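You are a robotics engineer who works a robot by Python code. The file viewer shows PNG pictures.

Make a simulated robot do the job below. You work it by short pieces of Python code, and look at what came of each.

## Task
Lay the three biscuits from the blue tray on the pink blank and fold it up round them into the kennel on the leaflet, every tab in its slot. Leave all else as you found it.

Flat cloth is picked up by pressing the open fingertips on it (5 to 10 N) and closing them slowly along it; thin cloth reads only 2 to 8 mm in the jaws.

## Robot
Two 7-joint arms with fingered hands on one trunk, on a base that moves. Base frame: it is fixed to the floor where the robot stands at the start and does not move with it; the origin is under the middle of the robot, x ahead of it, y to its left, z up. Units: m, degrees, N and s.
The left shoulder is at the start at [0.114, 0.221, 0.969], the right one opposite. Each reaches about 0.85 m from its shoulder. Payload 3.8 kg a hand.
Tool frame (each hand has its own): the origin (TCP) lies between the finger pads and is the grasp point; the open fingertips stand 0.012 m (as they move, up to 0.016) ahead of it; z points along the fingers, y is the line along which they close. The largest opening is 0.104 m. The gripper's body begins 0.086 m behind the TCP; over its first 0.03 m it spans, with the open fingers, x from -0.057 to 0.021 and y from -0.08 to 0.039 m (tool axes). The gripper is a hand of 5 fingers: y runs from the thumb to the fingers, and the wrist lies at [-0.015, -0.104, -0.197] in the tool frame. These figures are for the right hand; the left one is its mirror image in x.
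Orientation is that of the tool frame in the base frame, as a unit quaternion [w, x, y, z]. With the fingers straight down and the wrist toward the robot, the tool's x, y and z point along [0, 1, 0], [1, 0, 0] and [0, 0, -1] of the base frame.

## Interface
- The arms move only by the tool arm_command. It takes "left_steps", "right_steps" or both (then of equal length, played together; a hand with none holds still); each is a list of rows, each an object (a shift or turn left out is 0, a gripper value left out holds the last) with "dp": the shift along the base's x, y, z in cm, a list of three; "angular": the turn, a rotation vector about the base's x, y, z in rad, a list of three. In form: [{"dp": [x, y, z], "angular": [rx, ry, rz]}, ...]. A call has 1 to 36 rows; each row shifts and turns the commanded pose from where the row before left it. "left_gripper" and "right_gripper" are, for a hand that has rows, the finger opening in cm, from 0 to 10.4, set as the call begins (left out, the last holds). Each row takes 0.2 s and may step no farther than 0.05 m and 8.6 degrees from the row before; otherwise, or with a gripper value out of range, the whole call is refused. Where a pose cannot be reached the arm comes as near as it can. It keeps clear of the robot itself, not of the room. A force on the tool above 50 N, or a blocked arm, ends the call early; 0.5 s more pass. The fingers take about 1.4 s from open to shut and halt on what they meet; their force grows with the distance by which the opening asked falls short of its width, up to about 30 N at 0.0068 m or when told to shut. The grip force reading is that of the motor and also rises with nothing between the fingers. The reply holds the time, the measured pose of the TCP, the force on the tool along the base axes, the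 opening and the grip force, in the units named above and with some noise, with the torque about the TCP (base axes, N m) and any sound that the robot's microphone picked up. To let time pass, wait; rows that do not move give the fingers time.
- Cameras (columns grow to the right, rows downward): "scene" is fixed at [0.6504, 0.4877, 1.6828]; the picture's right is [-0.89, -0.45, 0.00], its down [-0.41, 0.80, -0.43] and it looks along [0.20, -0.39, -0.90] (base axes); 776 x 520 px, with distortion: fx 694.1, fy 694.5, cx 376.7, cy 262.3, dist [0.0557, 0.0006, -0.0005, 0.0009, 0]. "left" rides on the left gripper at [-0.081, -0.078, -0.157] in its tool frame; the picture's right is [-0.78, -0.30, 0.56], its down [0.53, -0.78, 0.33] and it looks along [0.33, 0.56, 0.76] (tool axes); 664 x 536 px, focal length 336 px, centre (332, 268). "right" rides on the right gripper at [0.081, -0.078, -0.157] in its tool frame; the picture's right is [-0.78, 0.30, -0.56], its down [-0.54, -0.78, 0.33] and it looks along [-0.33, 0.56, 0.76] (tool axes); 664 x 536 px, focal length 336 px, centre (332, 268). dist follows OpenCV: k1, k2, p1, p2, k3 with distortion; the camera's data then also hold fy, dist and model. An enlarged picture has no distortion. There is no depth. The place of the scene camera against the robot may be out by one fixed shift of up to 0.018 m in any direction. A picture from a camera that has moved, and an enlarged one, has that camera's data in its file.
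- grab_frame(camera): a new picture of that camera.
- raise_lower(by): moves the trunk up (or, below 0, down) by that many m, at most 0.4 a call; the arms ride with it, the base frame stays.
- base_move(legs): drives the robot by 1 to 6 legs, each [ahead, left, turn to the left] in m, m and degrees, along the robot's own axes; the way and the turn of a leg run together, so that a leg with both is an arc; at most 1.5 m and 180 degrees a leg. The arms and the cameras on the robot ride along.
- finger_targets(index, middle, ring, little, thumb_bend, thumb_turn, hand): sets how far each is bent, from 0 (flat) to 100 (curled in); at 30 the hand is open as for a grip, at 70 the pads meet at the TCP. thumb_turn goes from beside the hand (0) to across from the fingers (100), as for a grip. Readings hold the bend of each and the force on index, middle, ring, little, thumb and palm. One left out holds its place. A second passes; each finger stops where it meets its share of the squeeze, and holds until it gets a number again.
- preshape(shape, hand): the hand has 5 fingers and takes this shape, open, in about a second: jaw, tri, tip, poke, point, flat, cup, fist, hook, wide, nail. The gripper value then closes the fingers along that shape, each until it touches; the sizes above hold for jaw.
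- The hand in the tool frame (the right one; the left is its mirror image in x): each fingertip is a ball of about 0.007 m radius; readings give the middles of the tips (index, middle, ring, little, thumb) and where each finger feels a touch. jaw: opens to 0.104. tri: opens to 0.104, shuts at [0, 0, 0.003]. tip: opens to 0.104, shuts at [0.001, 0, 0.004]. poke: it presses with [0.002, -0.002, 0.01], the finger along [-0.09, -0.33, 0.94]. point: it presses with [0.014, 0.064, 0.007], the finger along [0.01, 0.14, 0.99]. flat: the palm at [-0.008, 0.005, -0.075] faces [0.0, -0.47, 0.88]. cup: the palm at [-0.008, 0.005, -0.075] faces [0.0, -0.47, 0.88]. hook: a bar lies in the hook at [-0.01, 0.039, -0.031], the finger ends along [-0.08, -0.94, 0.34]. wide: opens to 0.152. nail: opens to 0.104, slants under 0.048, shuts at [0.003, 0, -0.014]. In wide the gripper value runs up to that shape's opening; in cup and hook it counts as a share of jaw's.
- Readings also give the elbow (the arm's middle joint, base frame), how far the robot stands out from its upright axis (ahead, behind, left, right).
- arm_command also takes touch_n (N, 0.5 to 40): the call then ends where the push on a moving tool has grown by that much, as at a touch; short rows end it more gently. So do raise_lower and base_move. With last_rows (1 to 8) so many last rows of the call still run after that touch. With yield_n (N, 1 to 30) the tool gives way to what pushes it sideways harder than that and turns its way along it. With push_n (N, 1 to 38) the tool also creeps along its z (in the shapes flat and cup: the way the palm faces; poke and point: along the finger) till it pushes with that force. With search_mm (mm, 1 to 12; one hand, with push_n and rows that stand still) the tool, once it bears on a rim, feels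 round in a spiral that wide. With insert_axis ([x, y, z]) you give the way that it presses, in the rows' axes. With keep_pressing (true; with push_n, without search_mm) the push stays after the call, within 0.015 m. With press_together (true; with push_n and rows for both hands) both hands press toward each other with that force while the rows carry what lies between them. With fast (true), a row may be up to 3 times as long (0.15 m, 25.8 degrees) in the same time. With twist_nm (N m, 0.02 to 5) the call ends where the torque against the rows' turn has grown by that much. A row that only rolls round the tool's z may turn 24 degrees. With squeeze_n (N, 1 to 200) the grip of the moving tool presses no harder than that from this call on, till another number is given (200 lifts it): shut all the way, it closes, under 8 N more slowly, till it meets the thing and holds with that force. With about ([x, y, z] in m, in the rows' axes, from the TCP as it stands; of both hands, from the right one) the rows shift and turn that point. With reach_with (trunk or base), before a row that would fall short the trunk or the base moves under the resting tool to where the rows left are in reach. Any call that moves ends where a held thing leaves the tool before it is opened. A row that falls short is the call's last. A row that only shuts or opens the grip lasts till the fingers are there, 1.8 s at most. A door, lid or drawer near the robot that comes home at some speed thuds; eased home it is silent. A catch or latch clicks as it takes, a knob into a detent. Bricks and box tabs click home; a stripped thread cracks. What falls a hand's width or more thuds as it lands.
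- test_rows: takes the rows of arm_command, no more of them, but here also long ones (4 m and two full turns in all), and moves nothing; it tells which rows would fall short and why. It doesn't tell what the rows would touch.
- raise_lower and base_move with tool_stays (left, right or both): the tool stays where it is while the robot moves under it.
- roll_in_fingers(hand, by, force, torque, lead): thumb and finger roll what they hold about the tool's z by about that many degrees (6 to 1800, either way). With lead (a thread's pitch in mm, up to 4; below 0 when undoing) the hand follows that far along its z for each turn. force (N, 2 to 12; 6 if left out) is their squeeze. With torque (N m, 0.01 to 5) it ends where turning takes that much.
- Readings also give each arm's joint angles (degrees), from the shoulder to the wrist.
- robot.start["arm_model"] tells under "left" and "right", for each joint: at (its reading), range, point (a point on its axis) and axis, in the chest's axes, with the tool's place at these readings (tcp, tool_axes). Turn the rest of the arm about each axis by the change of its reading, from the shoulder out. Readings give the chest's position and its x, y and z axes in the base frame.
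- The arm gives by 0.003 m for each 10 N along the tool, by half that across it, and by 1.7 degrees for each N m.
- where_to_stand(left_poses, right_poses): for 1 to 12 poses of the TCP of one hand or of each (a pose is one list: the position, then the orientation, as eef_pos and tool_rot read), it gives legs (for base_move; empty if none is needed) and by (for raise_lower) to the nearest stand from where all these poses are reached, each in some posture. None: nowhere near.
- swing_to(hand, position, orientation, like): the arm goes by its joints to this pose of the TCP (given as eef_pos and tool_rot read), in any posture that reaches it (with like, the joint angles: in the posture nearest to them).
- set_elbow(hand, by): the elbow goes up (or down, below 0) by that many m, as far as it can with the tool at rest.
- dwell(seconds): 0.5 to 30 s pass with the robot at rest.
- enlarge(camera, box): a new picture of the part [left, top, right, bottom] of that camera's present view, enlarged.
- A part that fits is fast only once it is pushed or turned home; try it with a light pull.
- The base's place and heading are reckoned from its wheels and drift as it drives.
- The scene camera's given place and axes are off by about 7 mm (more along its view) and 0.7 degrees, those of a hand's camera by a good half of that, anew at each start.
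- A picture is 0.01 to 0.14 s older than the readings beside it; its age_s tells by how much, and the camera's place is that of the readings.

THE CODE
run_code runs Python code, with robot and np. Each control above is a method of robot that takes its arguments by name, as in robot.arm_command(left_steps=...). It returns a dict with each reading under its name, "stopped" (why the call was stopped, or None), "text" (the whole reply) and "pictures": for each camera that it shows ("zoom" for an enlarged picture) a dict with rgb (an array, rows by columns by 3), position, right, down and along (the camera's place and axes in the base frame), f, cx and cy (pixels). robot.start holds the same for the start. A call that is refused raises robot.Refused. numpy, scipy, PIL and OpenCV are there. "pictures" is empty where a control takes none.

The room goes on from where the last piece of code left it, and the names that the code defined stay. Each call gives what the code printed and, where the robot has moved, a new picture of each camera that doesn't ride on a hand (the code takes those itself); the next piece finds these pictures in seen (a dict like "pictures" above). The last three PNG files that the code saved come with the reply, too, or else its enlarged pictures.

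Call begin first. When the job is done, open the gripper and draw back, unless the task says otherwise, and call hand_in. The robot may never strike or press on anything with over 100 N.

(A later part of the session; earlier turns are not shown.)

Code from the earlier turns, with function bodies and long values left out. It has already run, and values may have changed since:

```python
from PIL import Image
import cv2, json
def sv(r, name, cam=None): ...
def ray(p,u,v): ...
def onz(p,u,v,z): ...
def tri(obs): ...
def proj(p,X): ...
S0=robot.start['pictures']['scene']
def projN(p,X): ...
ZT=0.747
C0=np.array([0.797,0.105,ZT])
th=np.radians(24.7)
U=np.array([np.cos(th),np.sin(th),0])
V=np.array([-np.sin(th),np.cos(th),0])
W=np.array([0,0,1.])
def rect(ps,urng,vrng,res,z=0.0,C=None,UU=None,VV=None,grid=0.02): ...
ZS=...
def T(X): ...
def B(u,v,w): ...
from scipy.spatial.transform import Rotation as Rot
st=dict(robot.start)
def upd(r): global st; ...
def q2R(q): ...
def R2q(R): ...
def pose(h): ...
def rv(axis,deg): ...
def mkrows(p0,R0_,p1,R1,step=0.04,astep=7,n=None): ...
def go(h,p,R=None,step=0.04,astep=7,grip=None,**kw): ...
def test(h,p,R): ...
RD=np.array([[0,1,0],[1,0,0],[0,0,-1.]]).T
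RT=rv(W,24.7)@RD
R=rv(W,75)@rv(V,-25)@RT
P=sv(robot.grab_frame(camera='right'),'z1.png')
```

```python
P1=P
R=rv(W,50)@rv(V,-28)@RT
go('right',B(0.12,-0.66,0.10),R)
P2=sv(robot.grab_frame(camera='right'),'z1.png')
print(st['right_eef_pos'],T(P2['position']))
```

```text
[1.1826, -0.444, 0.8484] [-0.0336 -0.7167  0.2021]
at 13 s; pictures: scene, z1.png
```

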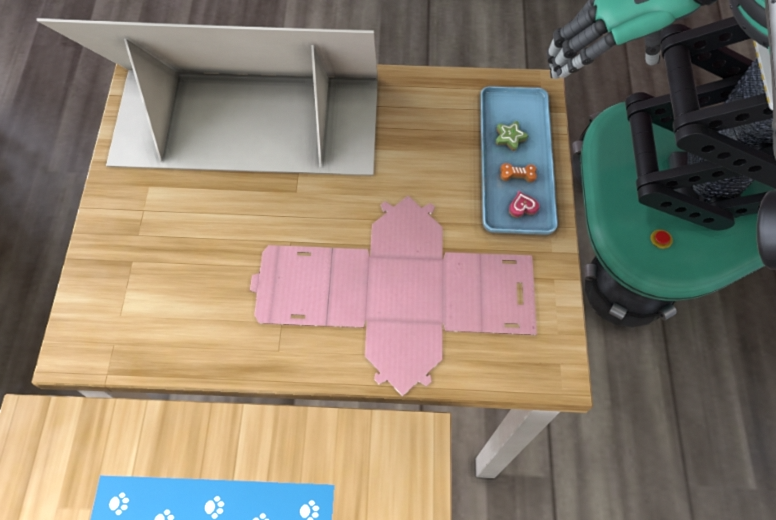

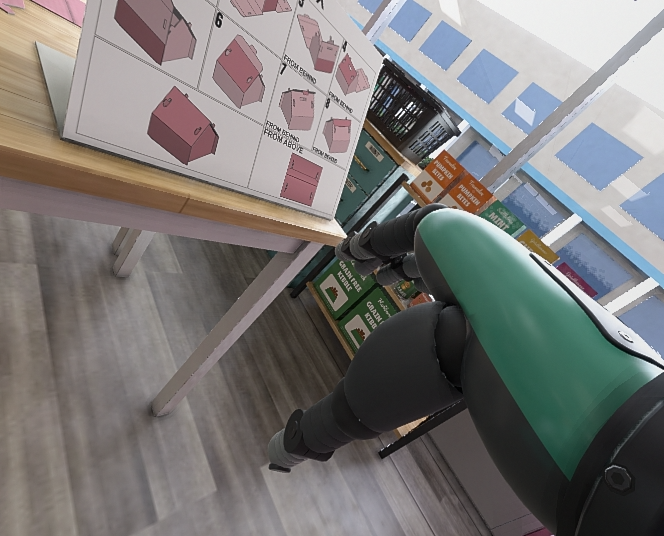

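```python
R=rv(W,58)@rv(V,-42)@RT
go('right',B(0.13,-0.66,0.13),R)
P3=sv(robot.grab_frame(camera='right'),'z1.png')
print(T(P3['position']))
```

```text
[-0.0261 -0.7554  0.1912]
at 15 s; pictures: scene, z1.png
```

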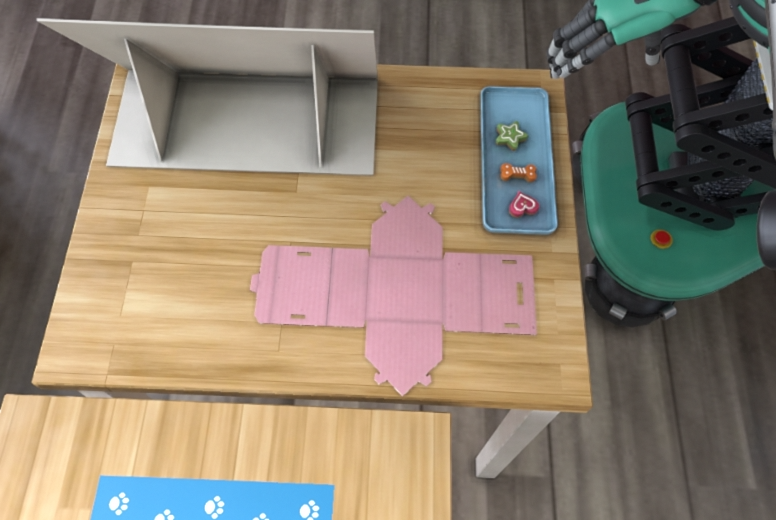

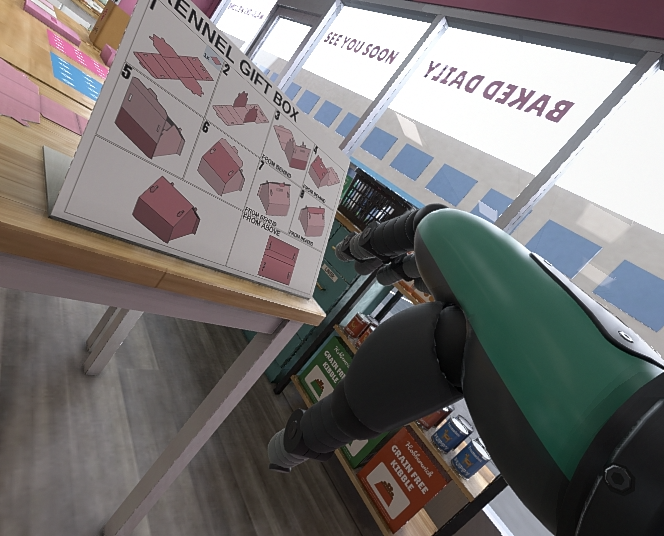

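```python
tiles=[]
for x in range(45,350,85):
    for y in range(0,300,70):
        tiles.append(robot.enlarge(camera='right',box=[x,y,x+110,y+89])['pictures']['zoom'])
Oa=B(0.055,-0.39,0)
def planeimg(ps,O,ex,ey,xr,yr,res):
    xs=np.arange(xr[0],xr[1],res);ys=np.arange(yr[1],yr[0],-res)
    xx,yy=np.meshgrid(xs,ys);X=O+xx[...,None]*ex+yy[...,None]*ey
    out=np.zeros(xx.shape+(3,),np.uint8)
    for p in ps:
        mx,my=projN(p,X);im=cv2.remap(p['rgb'],mx.astype(np.float32),my.astype(np.float32),cv2.INTER_CUBIC)
        h,w=p['rgb'].shape[:2];ok=(mx>2)&(mx<w-3)&(my>2)&(my<h-3);out[ok]=im[ok]
    return Image.fromarray(out)
I=planeimg([P3]+tiles,Oa,U,W,(-0.02,0.50),(-0.02,0.36),0.00025)
I.save('leaflet_full.png');print(I.size)
I.crop((0,100,1100,1100)).save('z1.png');I.crop((1000,100,2080,1100)).save('z2.png');I.crop((0,950,2080,1520)).save('z3.png')
```

```text
(2080, 1520)
at 15 s; pictures: z1.png, z2.png
```

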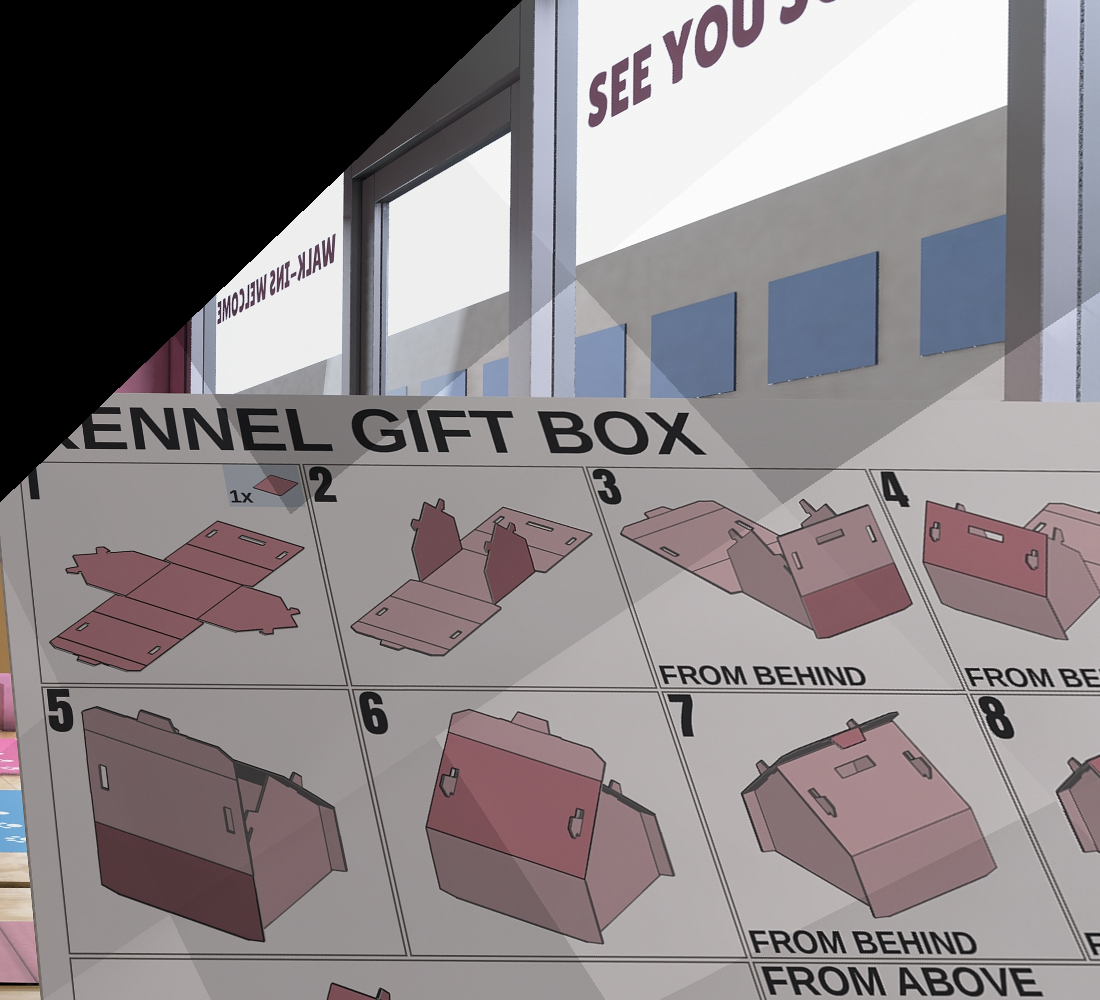

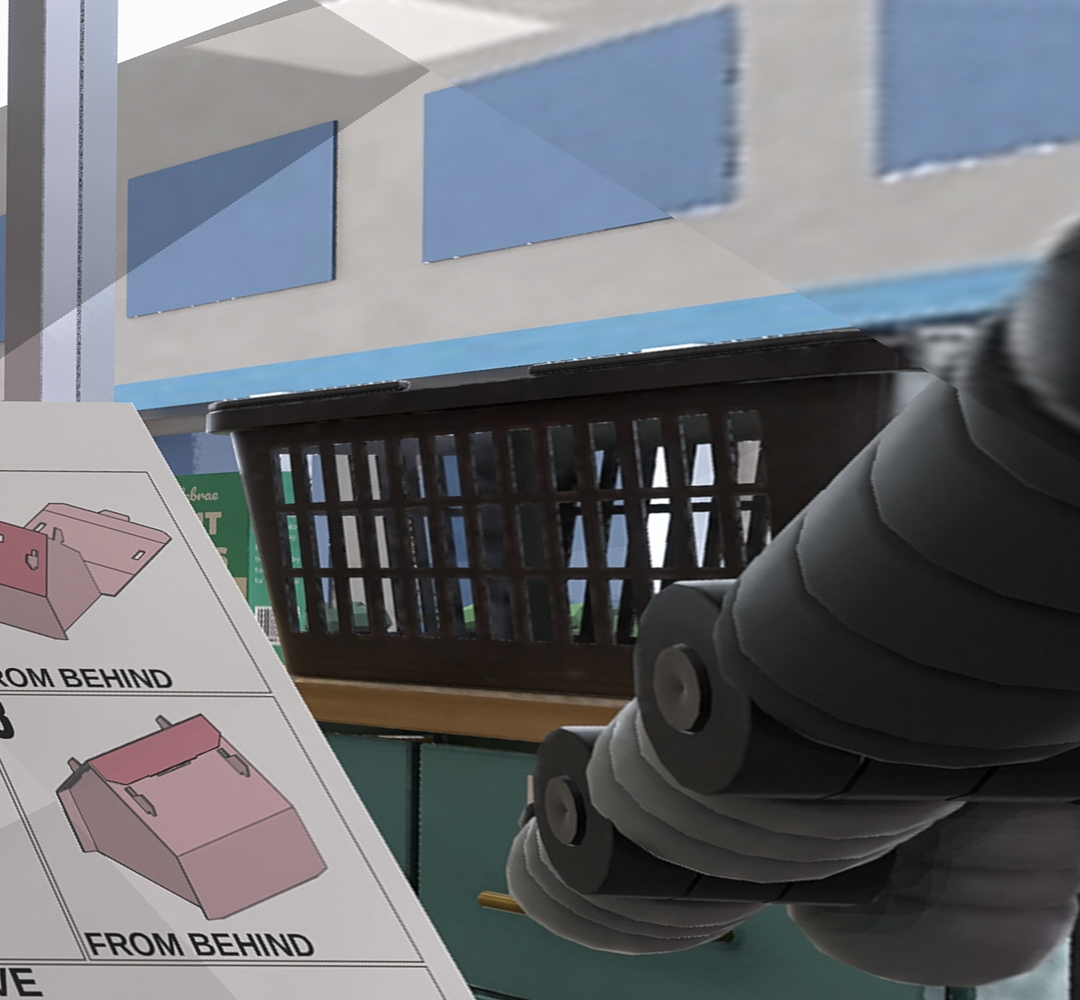

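```python
a=np.radians(20)
I=planeimg([P3]+tiles,Oa,U,np.cos(a)*W+np.sin(a)*V,(-0.01,0.46),(-0.01,0.29),0.0002)
print(I.size)
I.crop((0,100,1250,1050)).save('z1.png');I.crop((1100,100,2350,1050)).save('z2.png');I.crop((0,950,2350,1500)).resize((1567,367)).save('z3.png')
```

```text
(2350, 1500)
at 15 s; pictures: z1.png, z2.png, z3.png
```

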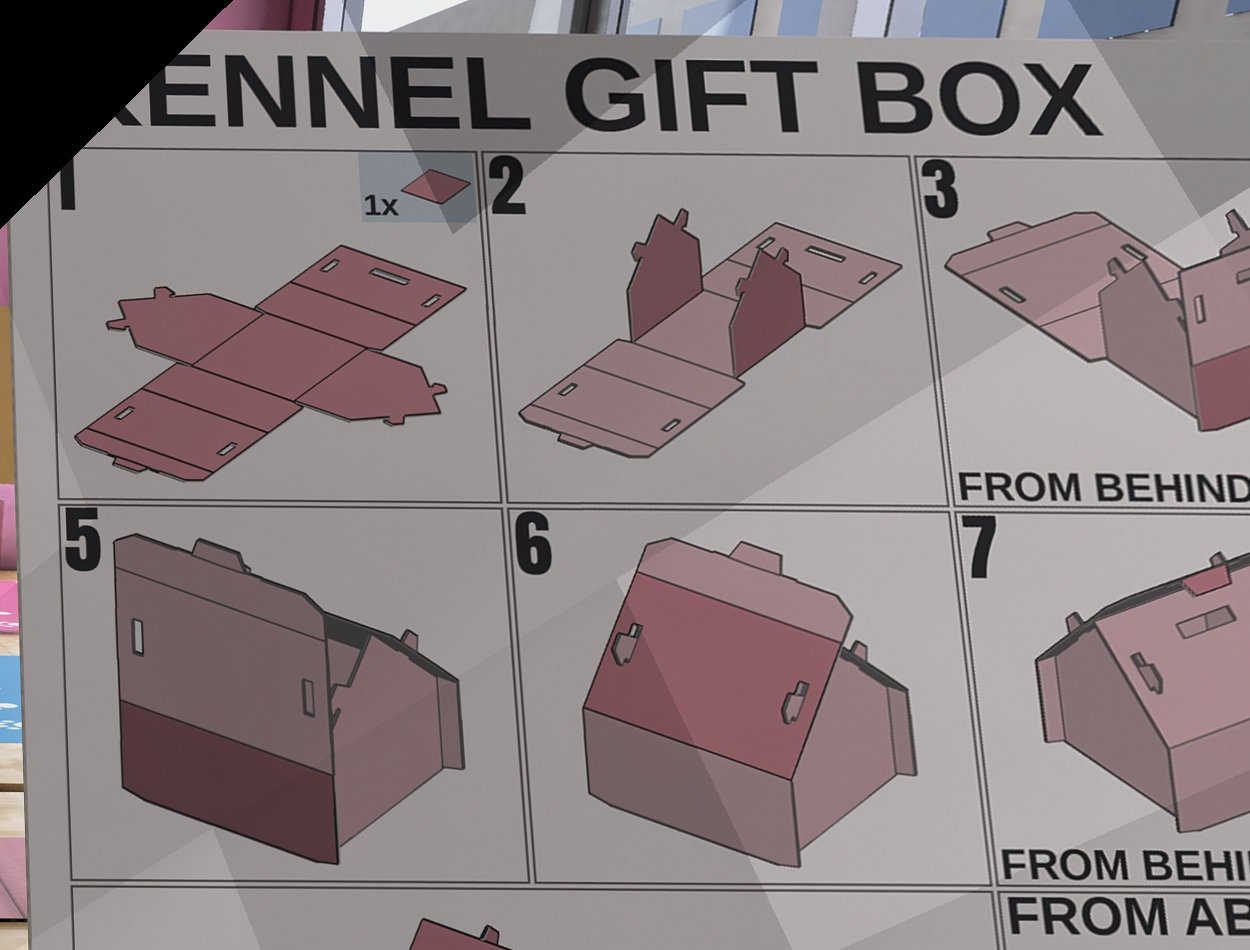

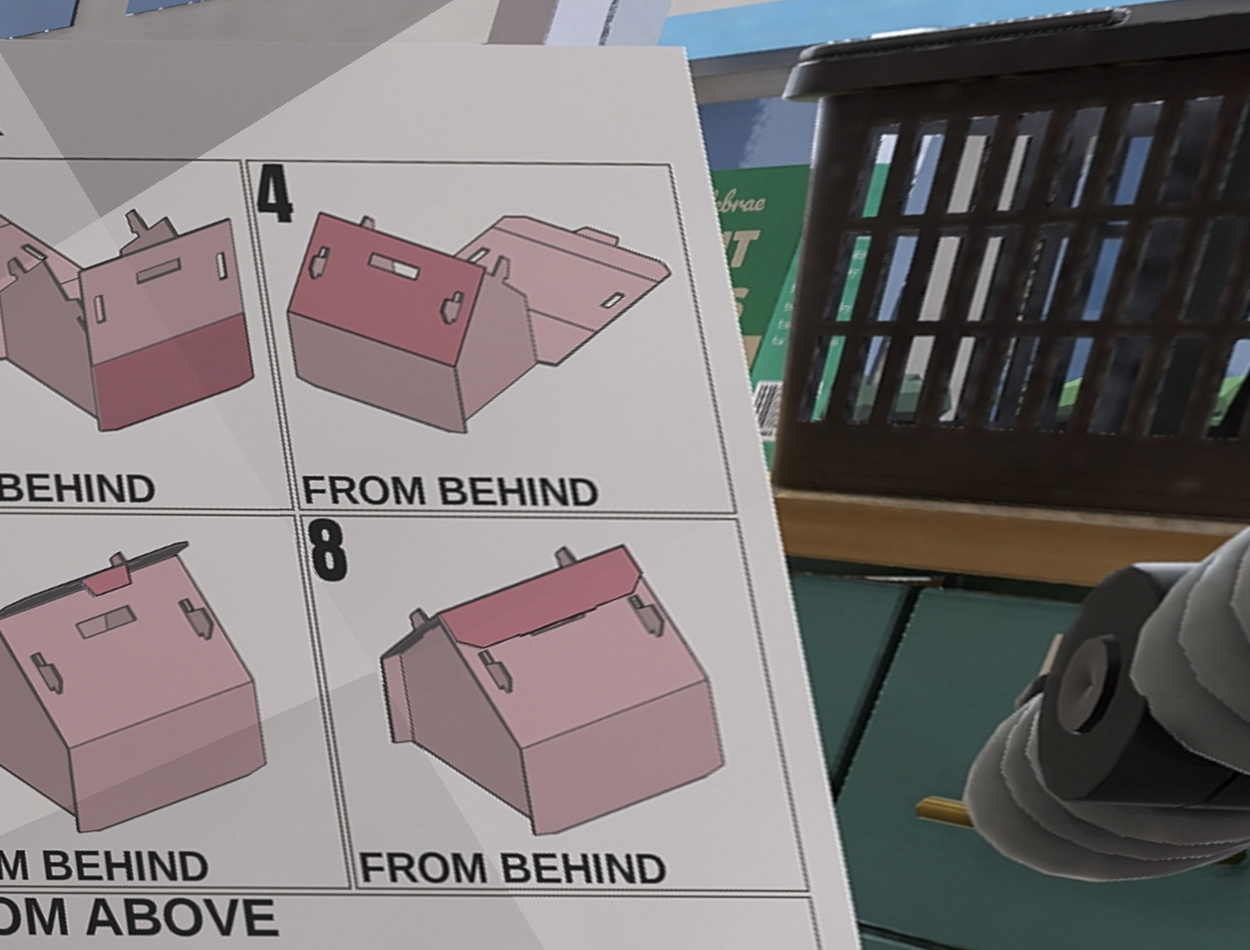

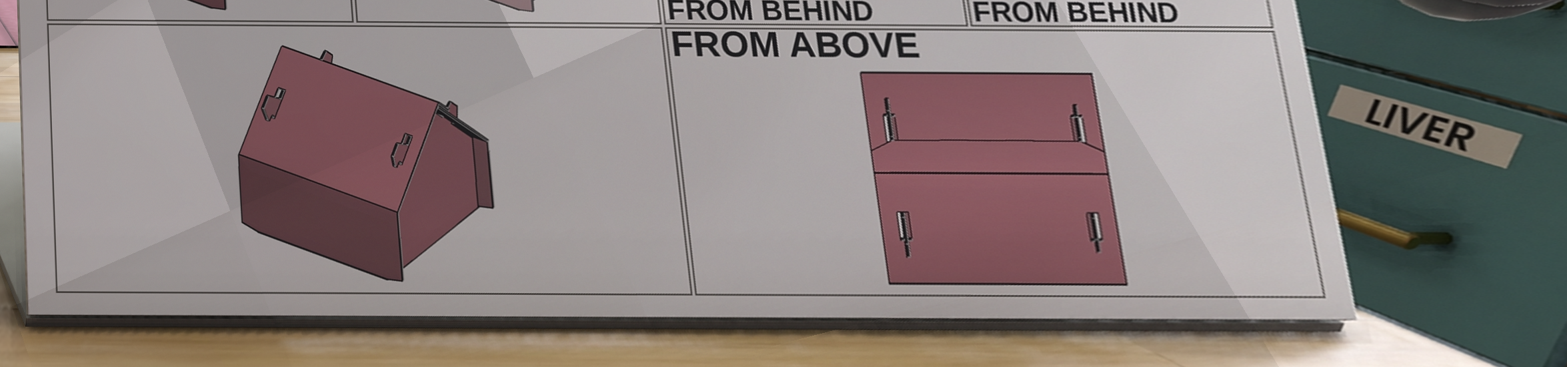

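```python
go('right',B(-0.12,-0.72,0.22),rv(W,40)@rv(V,-25)@RT)
go('right',B(-0.22,-0.72,0.24),RT)
r=upd(robot.raise_lower(by=0.10))
print(r['text'])
print(T([*st['robot x, y, heading'][:2],0]))
```

```text
go right err mm 4.8 deg 0.2
  go right err mm 4.1 deg 0.1
time: 21.7
left_eef_pos: [0.6755, -0.1702, 1.0955]
left_tool_rot: [0.0, 0.536, 0.844, -0.002]
left_force: [-0.4, -0.1, -0.5]
left_ft_torque: [0.0, 0.0, -0.01]
left_grip_width: 0.1034
left_grasp_force: 0.0
left_shape: jaw
left_bend: [30.0, 30.0, 30.0, 30.0, 30.0, 97.0]
left_finger forces: [0.1, 0.0, 0.1, 0.0, 0.0, 0.0]
left_fingertips: [[-0.0054, 0.0582, 0.0027], [0.0105, 0.059, 0.0039], [0.0285, 0.0599, -0.0004], [0.0438, 0.0572, -0.019], [-0.0004, -0.0586, 0.0019]]
left_joint angles: [74.3, 65.6, -18.5, 124.5, 76.6, -109.6, 41.5]
left_elbow: [0.3669, -0.0922, 1.0595]
right_eef_pos: [0.895, -0.6391, 1.0845]
right_tool_rot: [-0.001, 0.54, 0.842, 0.0]
right_force: [-0.5, -0.5, -0.5]
right_ft_torque: [0.03, -0.02, 0.01]
right_grip_width: 0.1037
right_grasp_force: 0.0
right_shape: jaw
right_bend: [30.0, 30.0, 30.0, 30.0, 30.0, 97.0]
right_finger forces: [0.0, 0.1, 0.0, 0.1, 0.1, 0.0]
right_fingertips: [[0.0053, 0.0586, 0.0029], [-0.0111, 0.0589, 0.0044], [-0.0279, 0.0592, -0.0001], [-0.0427, 0.0571, -0.0195], [0.0005, -0.0592, 0.0017]]
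right_joint angles: [80.3, 59.2, -27.1, 127.7, 73.4, -112.2, 50.4]
right_elbow: [0.802, -0.9352, 1.0592]
trunk travel left (down, up): [-0.176, 0.281]
robot x, y, heading: [0.397, -0.6122, 25.5]
stands out: [0.516, 0.37, 0.562, 0.544]
chest position: [0.4249, -0.6008, 1.1006]
chest axes: [[0.8855, 0.4179, -0.2033], [-0.4268, 0.9043, 0.0], [0.1838, 0.0868, 0.9791]]
[-0.6631 -0.4844 -0.747 ]
at 22 s; pictures: scene
```

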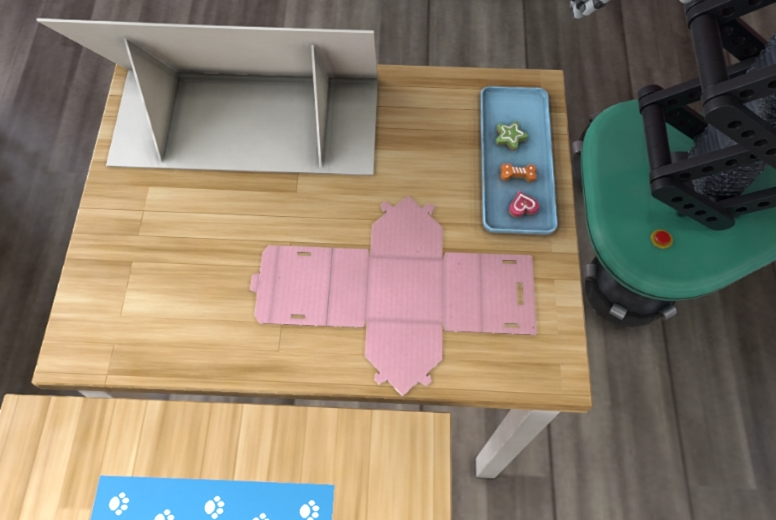

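```python
r=upd(robot.base_move(legs=[[0.01,0.48,-0.8]]))
print(T([*st['robot x, y, heading'][:2],0]),st['robot x, y, heading'],st['stands out'])
go('right',B(-0.15,-0.16,0.20),RT)
go('left',B(-0.15,0.20,0.20),RT)
PL=sv(robot.grab_frame(camera='left'),'z1.png')
PR=sv(robot.grab_frame(camera='right'),'z2.png')
print(st['left_joint angles'],st['right_joint angles'])
```

```text
[-0.6526  0.0029 -0.747 ] [0.2029, -0.1651, 24.9] [0.515, 0.372, 0.561, 0.545]
[64.4, 56.3, -39.2, 126.0, 52.7, -94.2, 50.8] [73.5, 53.0, -50.1, 126.1, 51.9, -95.0, 57.8]
at 28 s; pictures: scene, z1.png, z2.png
```

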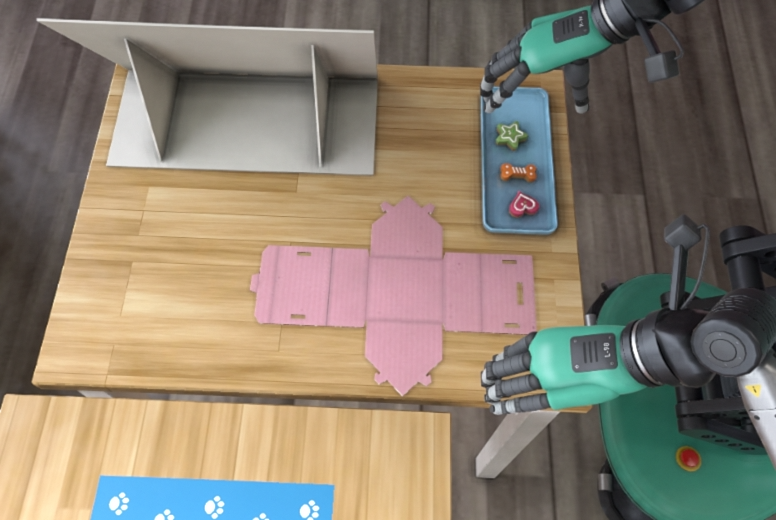

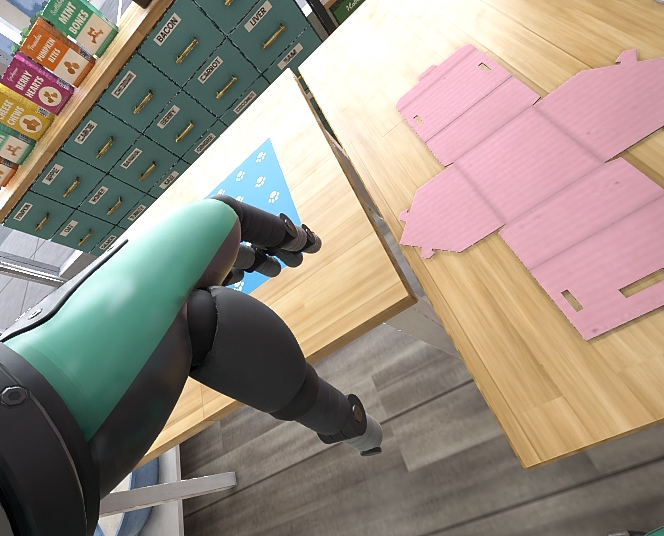

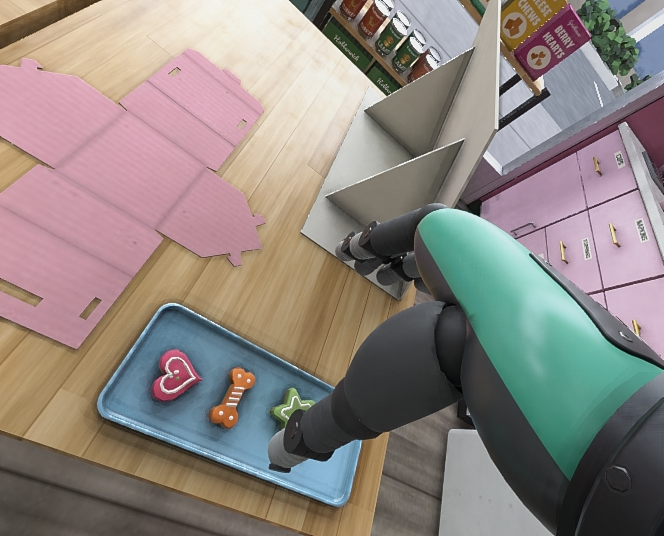

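```python
a=sv(robot.enlarge(camera='right',box=[170,170,290,280]),'z1.png')
b=sv(robot.enlarge(camera='left',box=[385,170,505,275]),'z2.png')
c=sv(robot.enlarge(camera='right',box=[150,35,280,150]),'z3.png')
```

```text
at 28 s; pictures: z1.png, z2.png, z3.png
```

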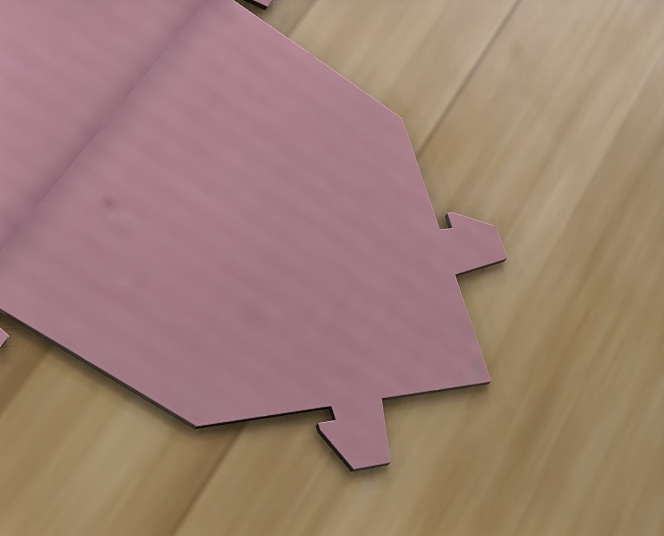

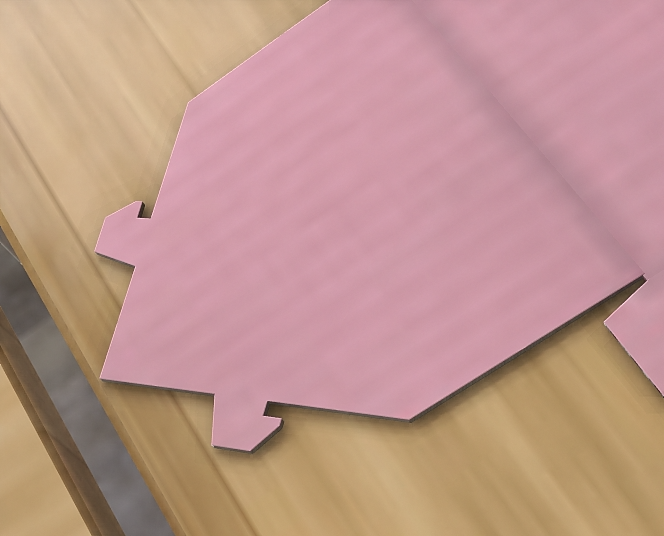

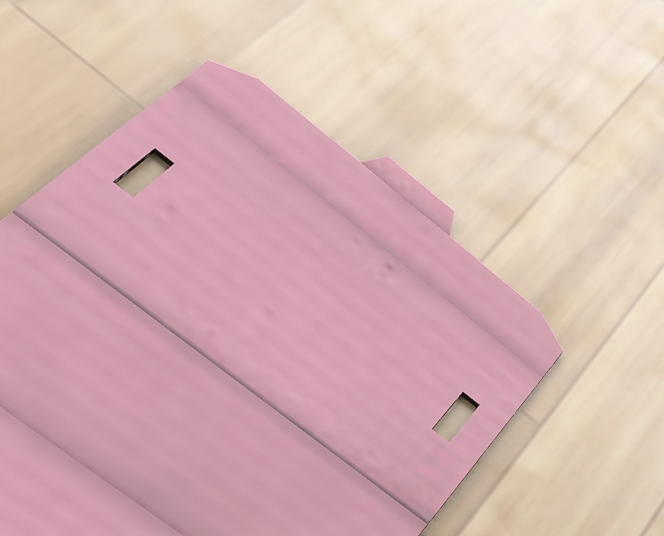

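```python
def go2(pl,Rl,pr,Rr,step=0.04,astep=7,**kw):
    p0,Ra=pose('left');p1,Rb=pose('right')
    if pl is None: pl=p0
    if pr is None: pr=p1
    if Rl is None: Rl=Ra
    if Rr is None: Rr=Rb
    n=max(len(mkrows(p0,Ra,pl,Rl,step,astep)),len(mkrows(p1,Rb,pr,Rr,step,astep)))
    rl=mkrows(p0,Ra,pl,Rl,n=n);rr=mkrows(p1,Rb,pr,Rr,n=n)
    while rl:
        r=upd(robot.arm_command(left_steps=rl[:36],right_steps=rr[:36],**kw));rl=rl[36:];rr=rr[36:]
        if r.get('stopped'):break
    for h,p,R in(('left',pl,Rl),('right',pr,Rr)):
        p1,R1=pose(h);e=np.linalg.norm(p1-p); ea=np.degrees(np.linalg.norm(Rot.from_matrix(R1@R.T).as_rotvec()))
        if e>0.004 or ea>2: print('  go2',h,'err mm %.1f deg %.1f'%(e*1000,ea))
    return r
def grab(c):
    r=robot.grab_frame(camera=c);upd(r);p=dict(r['pictures'][c]);p['cam']=c
    if c!='scene': p['tcp']=pose(c)
    return p
def wait(s=0.5): return upd(robot.dwell(seconds=s))
CAL=[]
def snap():
    wait(0.5)
    for c in('left','right'): CAL.append(grab(c))
snap()
for (u,v,w,yaw,pit) in [(-0.05,0.14,0.12,0,0),(-0.02,0.13,0.10,30,0),(-0.08,0.12,0.20,20,-15),(0.0,0.14,0.16,10,-20),(-0.12,0.11,0.09,25,10)]:
    go2(B(u,v,w),rv(W,-yaw)@rv(V,-pit)@RT,B(u,-v+0.02,w),rv(W,yaw)@rv(V,-pit)@RT) if False else None
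    # one hand at a time stays on its side, cameras well apart
    go2(B(u,v+0.04,w),rv(W,-yaw)@rv(V,-pit)@RT,B(u-0.03,-v+0.01,w+0.01),rv(W,yaw)@rv(V,-pit)@RT)
    snap()
def sheet(ps,cols=3,sc=0.6):
    ims=[cv2.resize(np.array(p['rgb'] if isinstance(p,dict) else p),None,fx=sc,fy=sc,interpolation=cv2.INTER_AREA) for p in ps]
    h=max(i.shape[0] for i in ims);w=max(i.shape[1] for i in ims)
    rows=(len(ims)+cols-1)//cols;o=np.zeros((rows*h,cols*w,3),np.uint8)
    for k,i in enumerate(ims): o[(k//cols)*h:(k//cols)*h+i.shape[0],(k%cols)*w:(k%cols)*w+i.shape[1]]=i
    return Image.fromarray(o)
sheet(CAL,4,0.55).save('z1.png')
```

```text
go2 left err mm 4.3 deg 0.3
at 38 s; pictures: scene, z1.png
```

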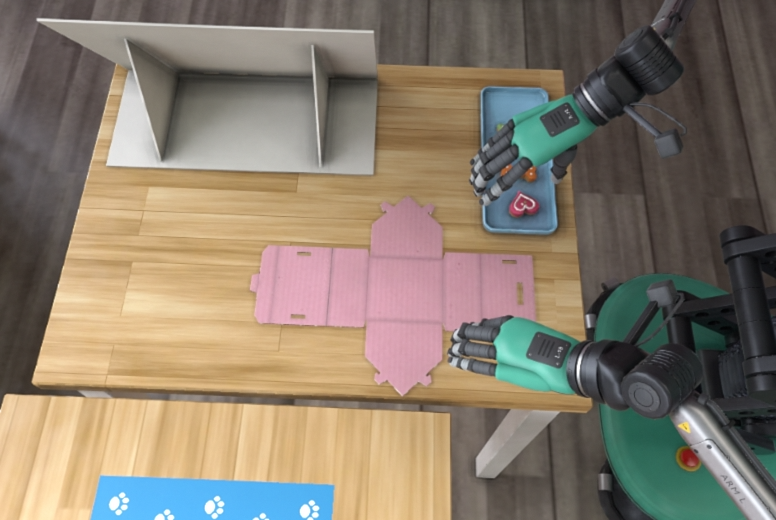

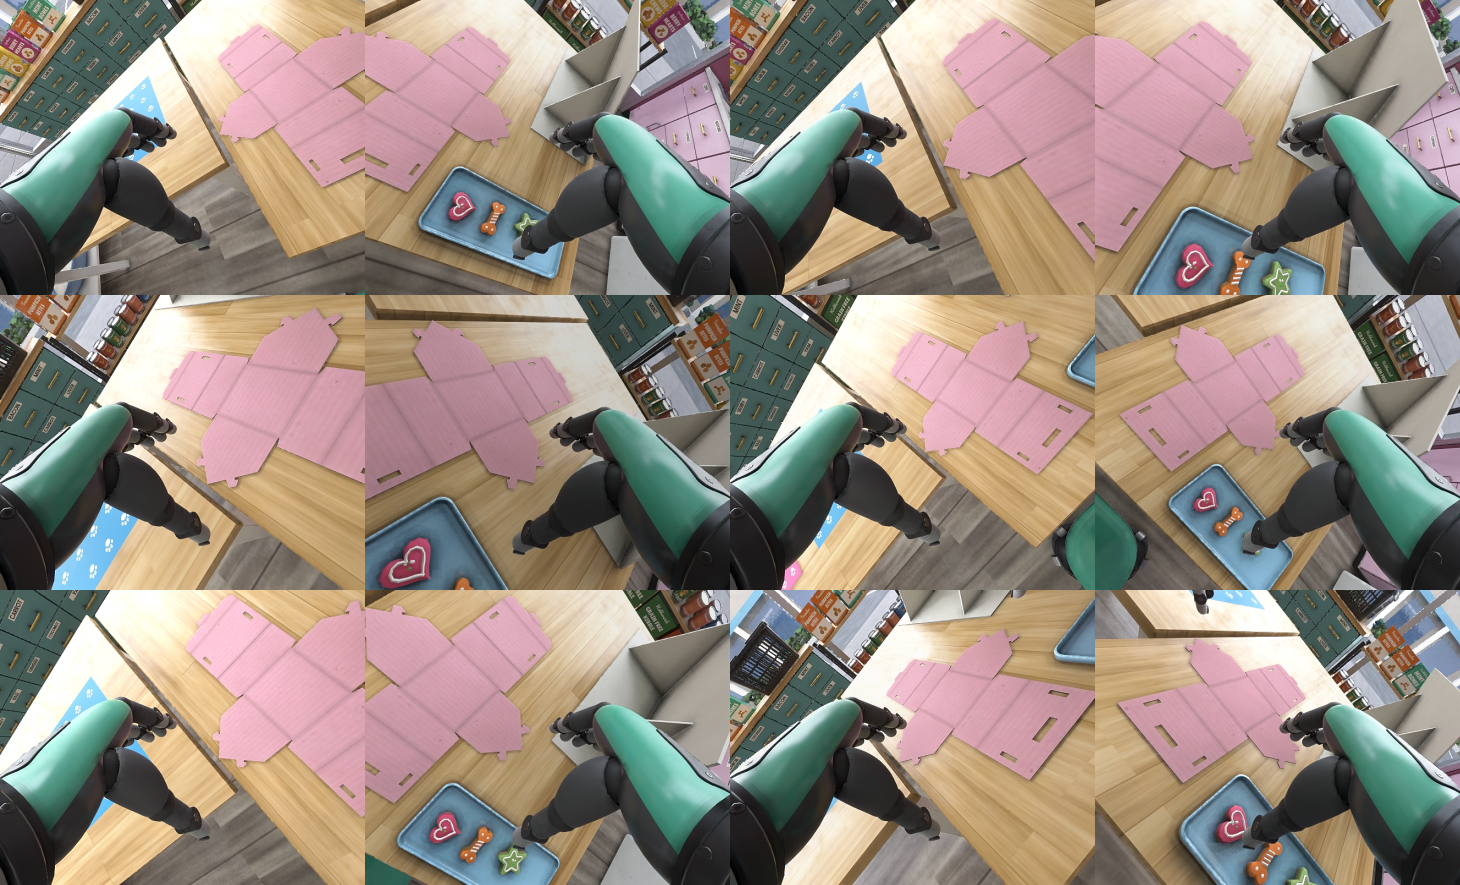

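```python
from scipy.optimize import least_squares
from scipy.ndimage import map_coordinates
# edges (mm) in blank frame, ordered so that the inside lies to the left (CCW)
def mirror_edges(E,su,sv_):
    o=[]
    for a,b in E:
        a2=(a[0]*su,a[1]*sv_);b2=(b[0]*su,b[1]*sv_)
        o.append((a2,b2) if su*sv_>0 else (b2,a2))
    return o
G=[((54.2,66),(54.2,103)),((52.5,107),(34,125.5)),((19,140.3),(2,157.3))]
EDG=[]
for su in(1,-1):
    for s2 in(1,-1): EDG+=mirror_edges(G,su,s2)
for s2 in(1,-1):
    EDG+=mirror_edges([((206,62.7),(62,62.7)),((-62,62.7),(-185,62.7)),((216.6,20),(216.6,48))],1,s2)
EDG+=[((-187.8,60),(-187.8,-60))]
def samples(EDG):
    Pm=[];Nm=[];Id=[]
    for i,(a,b) in enumerate(EDG):
        a=np.array(a,float);b=np.array(b,float);L=np.linalg.norm(b-a);t=(b-a)/L
        for s in np.linspace(0,L,max(3,int(L/6))):
            Pm.append(a+s*t);Nm.append([t[1],-t[0]]);Id.append(i)
    return np.array(Pm)/1000,np.array(Nm),np.array(Id)
PM,NM,ID=samples(EDG)
def corr(p,x):
    # x: 3 shift + 3 rotvec in camera axes
    Rc=np.array([p['right'],p['down'],p['along']]).T
    u_,s_,v_=np.linalg.svd(Rc);Rc=u_@v_
    q=dict(p);q['position']=np.array(p['position'])+Rc@x[:3];R2=Rc@Rot.from_rotvec(x[3:6]).as_matrix()
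    q['right'],q['down'],q['along']=R2[:,0],R2[:,1],R2[:,2];return q
def bl2w(P,b):
    c,s=np.cos(b[3]),np.sin(b[3]);P=P*b[4]
    return np.stack([b[0]+c*P[:,0]-s*P[:,1],b[1]+s*P[:,0]+c*P[:,1],np.full(len(P),b[2])],1)
def measure(p,b,rng):
    X=bl2w(PM,b);X2=bl2w(PM+NM*0.001,b);Tm=np.stack([-NM[:,1],NM[:,0]],1);X3=bl2w(PM+Tm*0.001,b)
    x=np.stack(projN(p,X),1);x2=np.stack(projN(p,X2),1);x3=np.stack(projN(p,X3),1)
    t=x3-x;t/=np.linalg.norm(t,axis=1)[:,None];n=np.stack([t[:,1],-t[:,0]],1);n*=np.sign(np.sum(n*(x2-x),1))[:,None]
    im=p['rgb'].astype(float);h,w=im.shape[:2];ss=np.arange(-rng,rng+.01,0.25);out=[]
    for i in range(len(x)):
        q=x[i]+ss[:,None]*n[i]
        if q.min()<1 or q[:,0].max()>w-2 or q[:,1].max()>h-2: continue
        col=np.stack([map_coordinates(im[...,k],[q[:,1],q[:,0]],order=1) for k in range(3)],1)
        c0=col[:4].mean(0)
        if not(c0[2]-c0[1]>5 and c0[0]-c0[1]>25): continue
        d=np.linalg.norm(col-c0,axis=1);k=np.argmax(d>22)
        if d[k]<=22: continue
        pk=d[k:k+7].max();thr=pk/2;k=np.argmax(d>thr)
        if k==0: continue
        s=ss[k-1]+0.25*(thr-d[k-1])/(d[k]-d[k-1])
        out.append((i,*(x[i]+s*n[i]),*n[i]))
    return np.array(out)
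b0=np.array([C0[0],C0[1],ZT+0.002,th,1.0])
def unpack(x): return x[:5],{'left':x[5:11],'right':x[11:17]}
x=np.r_[b0,np.zeros(12)]
for rng in(14,10,6,4,3):
    b,cx=unpack(x);M=[measure(corr(p,cx[p['cam']]),b,rng) for p in CAL]
    def res(x):
        b,cx=unpack(x);X=bl2w(PM,b);r=[]
        for p,m in zip(CAL,M):
            if len(m)==0: continue
            q=corr(p,cx[p['cam']]);xx=np.stack(projN(q,X[m[:,0].astype(int)]),1);r.append(np.sum((xx-m[:,1:3])*m[:,3:5],1))
        r.append(np.r_[x[5:8],x[11:14]]/0.004);r.append(np.r_[x[8:11],x[14:17]]/0.007)
        return np.concatenate(r)
    s=least_squares(res,x,loss='soft_l1',f_scale=0.7,x_scale='jac');x=s.x
    print(rng,sum(len(m) for m in M),np.median(np.abs(s.fun)),np.std(s.fun))
print(x[:5],np.degrees(x[3]),T(x[:3]));print(x[5:11],x[11:17])
XC=x.copy()
```

```text
14 721 2.6551176736296878 5.6627048563625495
10 823 2.4780584549443794 4.379587886735172
6 768 1.4492578736202577 2.6051104968412027
4 742 0.6720645314549786 1.7114000702741916
3 819 0.38916753098380474 0.7728773693383518
[0.7938 0.1242 0.7413 0.451  0.9919] 25.83895588365762 [ 0.0051  0.0188 -0.0057]
[ 0.0034  0.0051  0.0024  0.0017  0.0008 -0.0068] [ 0.0027 -0.0036  0.0054  0.0055  0.0027 -0.0191]
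at 38 s; pictures: none, as the robot has not moved
```

```python
for rng in(8,6,5,4,3,3):
    b,cx=unpack(x);M=[measure(corr(p,cx[p['cam']]),b,rng) for p in CAL]
    s=least_squares(res,x,loss='soft_l1',f_scale=0.4,x_scale='jac');x=s.x
    print(rng,sum(len(m) for m in M),np.median(np.abs(s.fun)),np.std(s.fun))
print(x[:5],np.degrees(x[3]),T(x[:3]));print(x[5:11],x[11:17])
XC=x.copy();b,cx=unpack(x)
X=bl2w(PM,b);ims=[];RR={}
for p,m in zip(CAL,M):
    q=corr(p,cx[p['cam']]);xx=np.stack(projN(q,X),1)
    r_=np.sum((xx[m[:,0].astype(int)]-m[:,1:3])*m[:,3:5],1)
    print(p['cam'],len(m),r_.mean().round(2),r_.std().round(2))
    for i,rr in zip(m[:,0].astype(int),r_): RR.setdefault(ID[i],[]).append(rr)
    im=p['rgb'].copy()
    for a in xx: cv2.circle(im,(int(round(a[0])),int(round(a[1]))),1,(0,0,255),-1)
    ims.append(im)
for i in sorted(RR): print(EDG[i],np.median(RR[i]).round(2),np.std(RR[i]).round(2))
sheet([ims[4],ims[5],ims[10],ims[11]],2,1).save('z1.png')
```

```text
8 1622 0.5036362708538025 1.3699406315688205
6 1684 0.4644119524182041 0.9685904925103996
5 1694 0.4649284526175727 0.854007381724704
4 1701 0.45394612397801826 0.8137619084406013
3 1676 0.40616772106301624 0.7315420104057567
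3 1667 0.39954675658611916 0.7219869816353379
[0.7928 0.1253 0.7419 0.4493 0.9944] 25.74201914340237 [ 0.0047  0.0202 -0.0051]
[ 0.003   0.003  -0.0004 -0.0054 -0.0009 -0.0053] [ 0.0049 -0.0013  0.0043  0.0075 -0.0023 -0.014 ]
left 138 -0.06 0.5
right 136 0.09 0.41
left 109 0.31 0.42
right 118 -0.08 0.51
left 115 -0.42 1.21
right 142 0.24 0.53
left 171 0.07 0.41
right 172 0.22 0.63
left 114 0.26 0.43
right 126 -0.43 1.09
left 162 0.12 0.91
right 164 0.17 0.63
((54.2, 66), (54.2, 103)) -0.08 0.55
((52.5, 107), (34, 125.5)) -0.13 0.68
((19, 140.3), (2, 157.3)) -0.26 0.7
((54.2, -103), (54.2, -66)) 0.0 0.45
((34, -125.5), (52.5, -107)) -0.27 0.8
((2, -157.3), (19, -140.3)) -0.34 0.58
((-54.2, 103), (-54.2, 66)) 0.22 0.38
((-34, 125.5), (-52.5, 107)) 0.12 0.66
((-2, 157.3), (-19, 140.3)) 0.06 0.69
((-54.2, -66), (-54.2, -103)) 0.29 0.37
((-52.5, -107), (-34, -125.5)) 0.09 0.65
((-19, -140.3), (-2, -157.3)) 0.1 0.58
((206, 62.7), (62, 62.7)) 0.17 0.64
((-62, 62.7), (-185, 62.7)) -0.07 1.0
((216.6, 20), (216.6, 48)) 0.22 0.39
((62, -62.7), (206, -62.7)) 0.23 0.73
((-185, -62.7), (-62, -62.7)) 0.05 0.84
((216.6, -48), (216.6, -20)) 0.0 0.38
((-187.8, 60), (-187.8, -60)) -0.33 0.72
at 38 s; pictures: z1.png
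```

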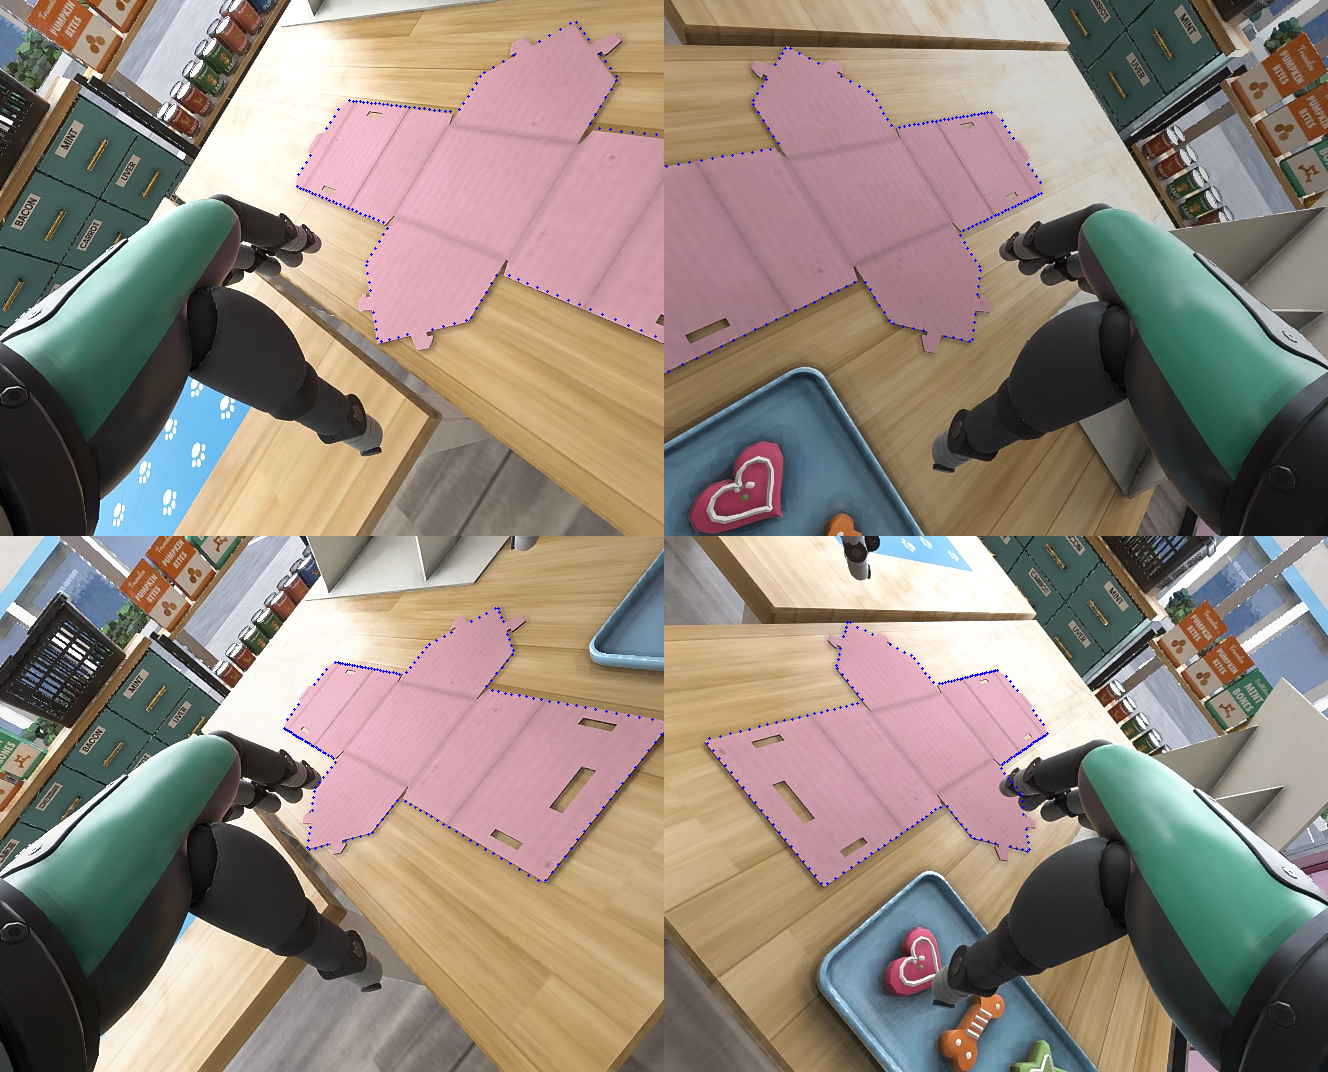

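```python
bW,CX=unpack(XC);CX=dict(CX)
C0=np.array([bW[0],bW[1],0.740]);th=bW[3]
U=np.array([np.cos(th),np.sin(th),0]);V=np.array([-np.sin(th),np.cos(th),0]);RT=rv(W,np.degrees(th))@RD
# scene camera alignment using the early enlarged views
bS=np.array([0.797+0.0005,0.105+0.0005,0.749,np.radians(24.4),1.0])
xs=np.zeros(6)
Ms=[]
for p in ZS[:4]:
    Ms.append(measure(p,bS,8))
print([len(m) for m in Ms])
X=bl2w(PM,bW)
def res2(xs):
    r=[]
    for p,m in zip(ZS[:4],Ms):
        xx=np.stack(projN(corr(p,xs),X[m[:,0].astype(int)]),1);r.append(np.sum((xx-m[:,1:3])*m[:,3:5],1)*1500/p['f'])
    r.append(xs[:3]/0.03);r.append(xs[3:]/0.02);return np.concatenate(r)
s=least_squares(res2,xs,loss='soft_l1',f_scale=0.5,x_scale='jac');print(s.x,np.median(np.abs(s.fun)));CX['scene']=s.x
def grab(c):
    r=robot.grab_frame(camera=c);upd(r);p=corr(r['pictures'][c],CX[c]);p['cam']=c
    if c!='scene': p['tcp']=pose(c)
    return p
def zoom(c,box):
    r=robot.enlarge(camera=c,box=[int(round(v)) for v in box]);p=corr(r['pictures']['zoom'],CX[c]);p['cam']=c;return p
def T(X):
    X=np.array(X,float)-C0; return np.stack([X@U,X@V,X[...,2]],-1)
def save(p,n): Image.fromarray(p['rgb'] if isinstance(p,dict) else p).save(n)
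CALc=[corr(p,CX[p['cam']]) for p in CAL]
ims=[np.array(rect([p],(-0.24,-0.10),(-0.34,-0.10),0.0004,z=0.016,grid=0.01)) for p in (corr(S0,CX['scene']),CALc[1],CALc[7],CALc[9])]
sheet(ims,4,1).save('z1.png')
ims=[np.array(rect([p],(-0.06,0.06),(-0.17,-0.10),0.00015,z=0.002,grid=0.01)) for p in (corr(a_,CX['right']) for a_ in [CAL[3]])]+[np.array(rect([p],(-0.06,0.06),(0.10,0.17),0.00015,z=0.002,grid=0.01)) for p in [CALc[2]]]
sheet(ims,2,1).save('z2.png')
```

```text
[172, 61, 66, 40]
[ 0.006   0.0236  0.0018  0.0017 -0.0112 -0.0209] 0.21000345630179768
at 38 s; pictures: z1.png, z2.png
```

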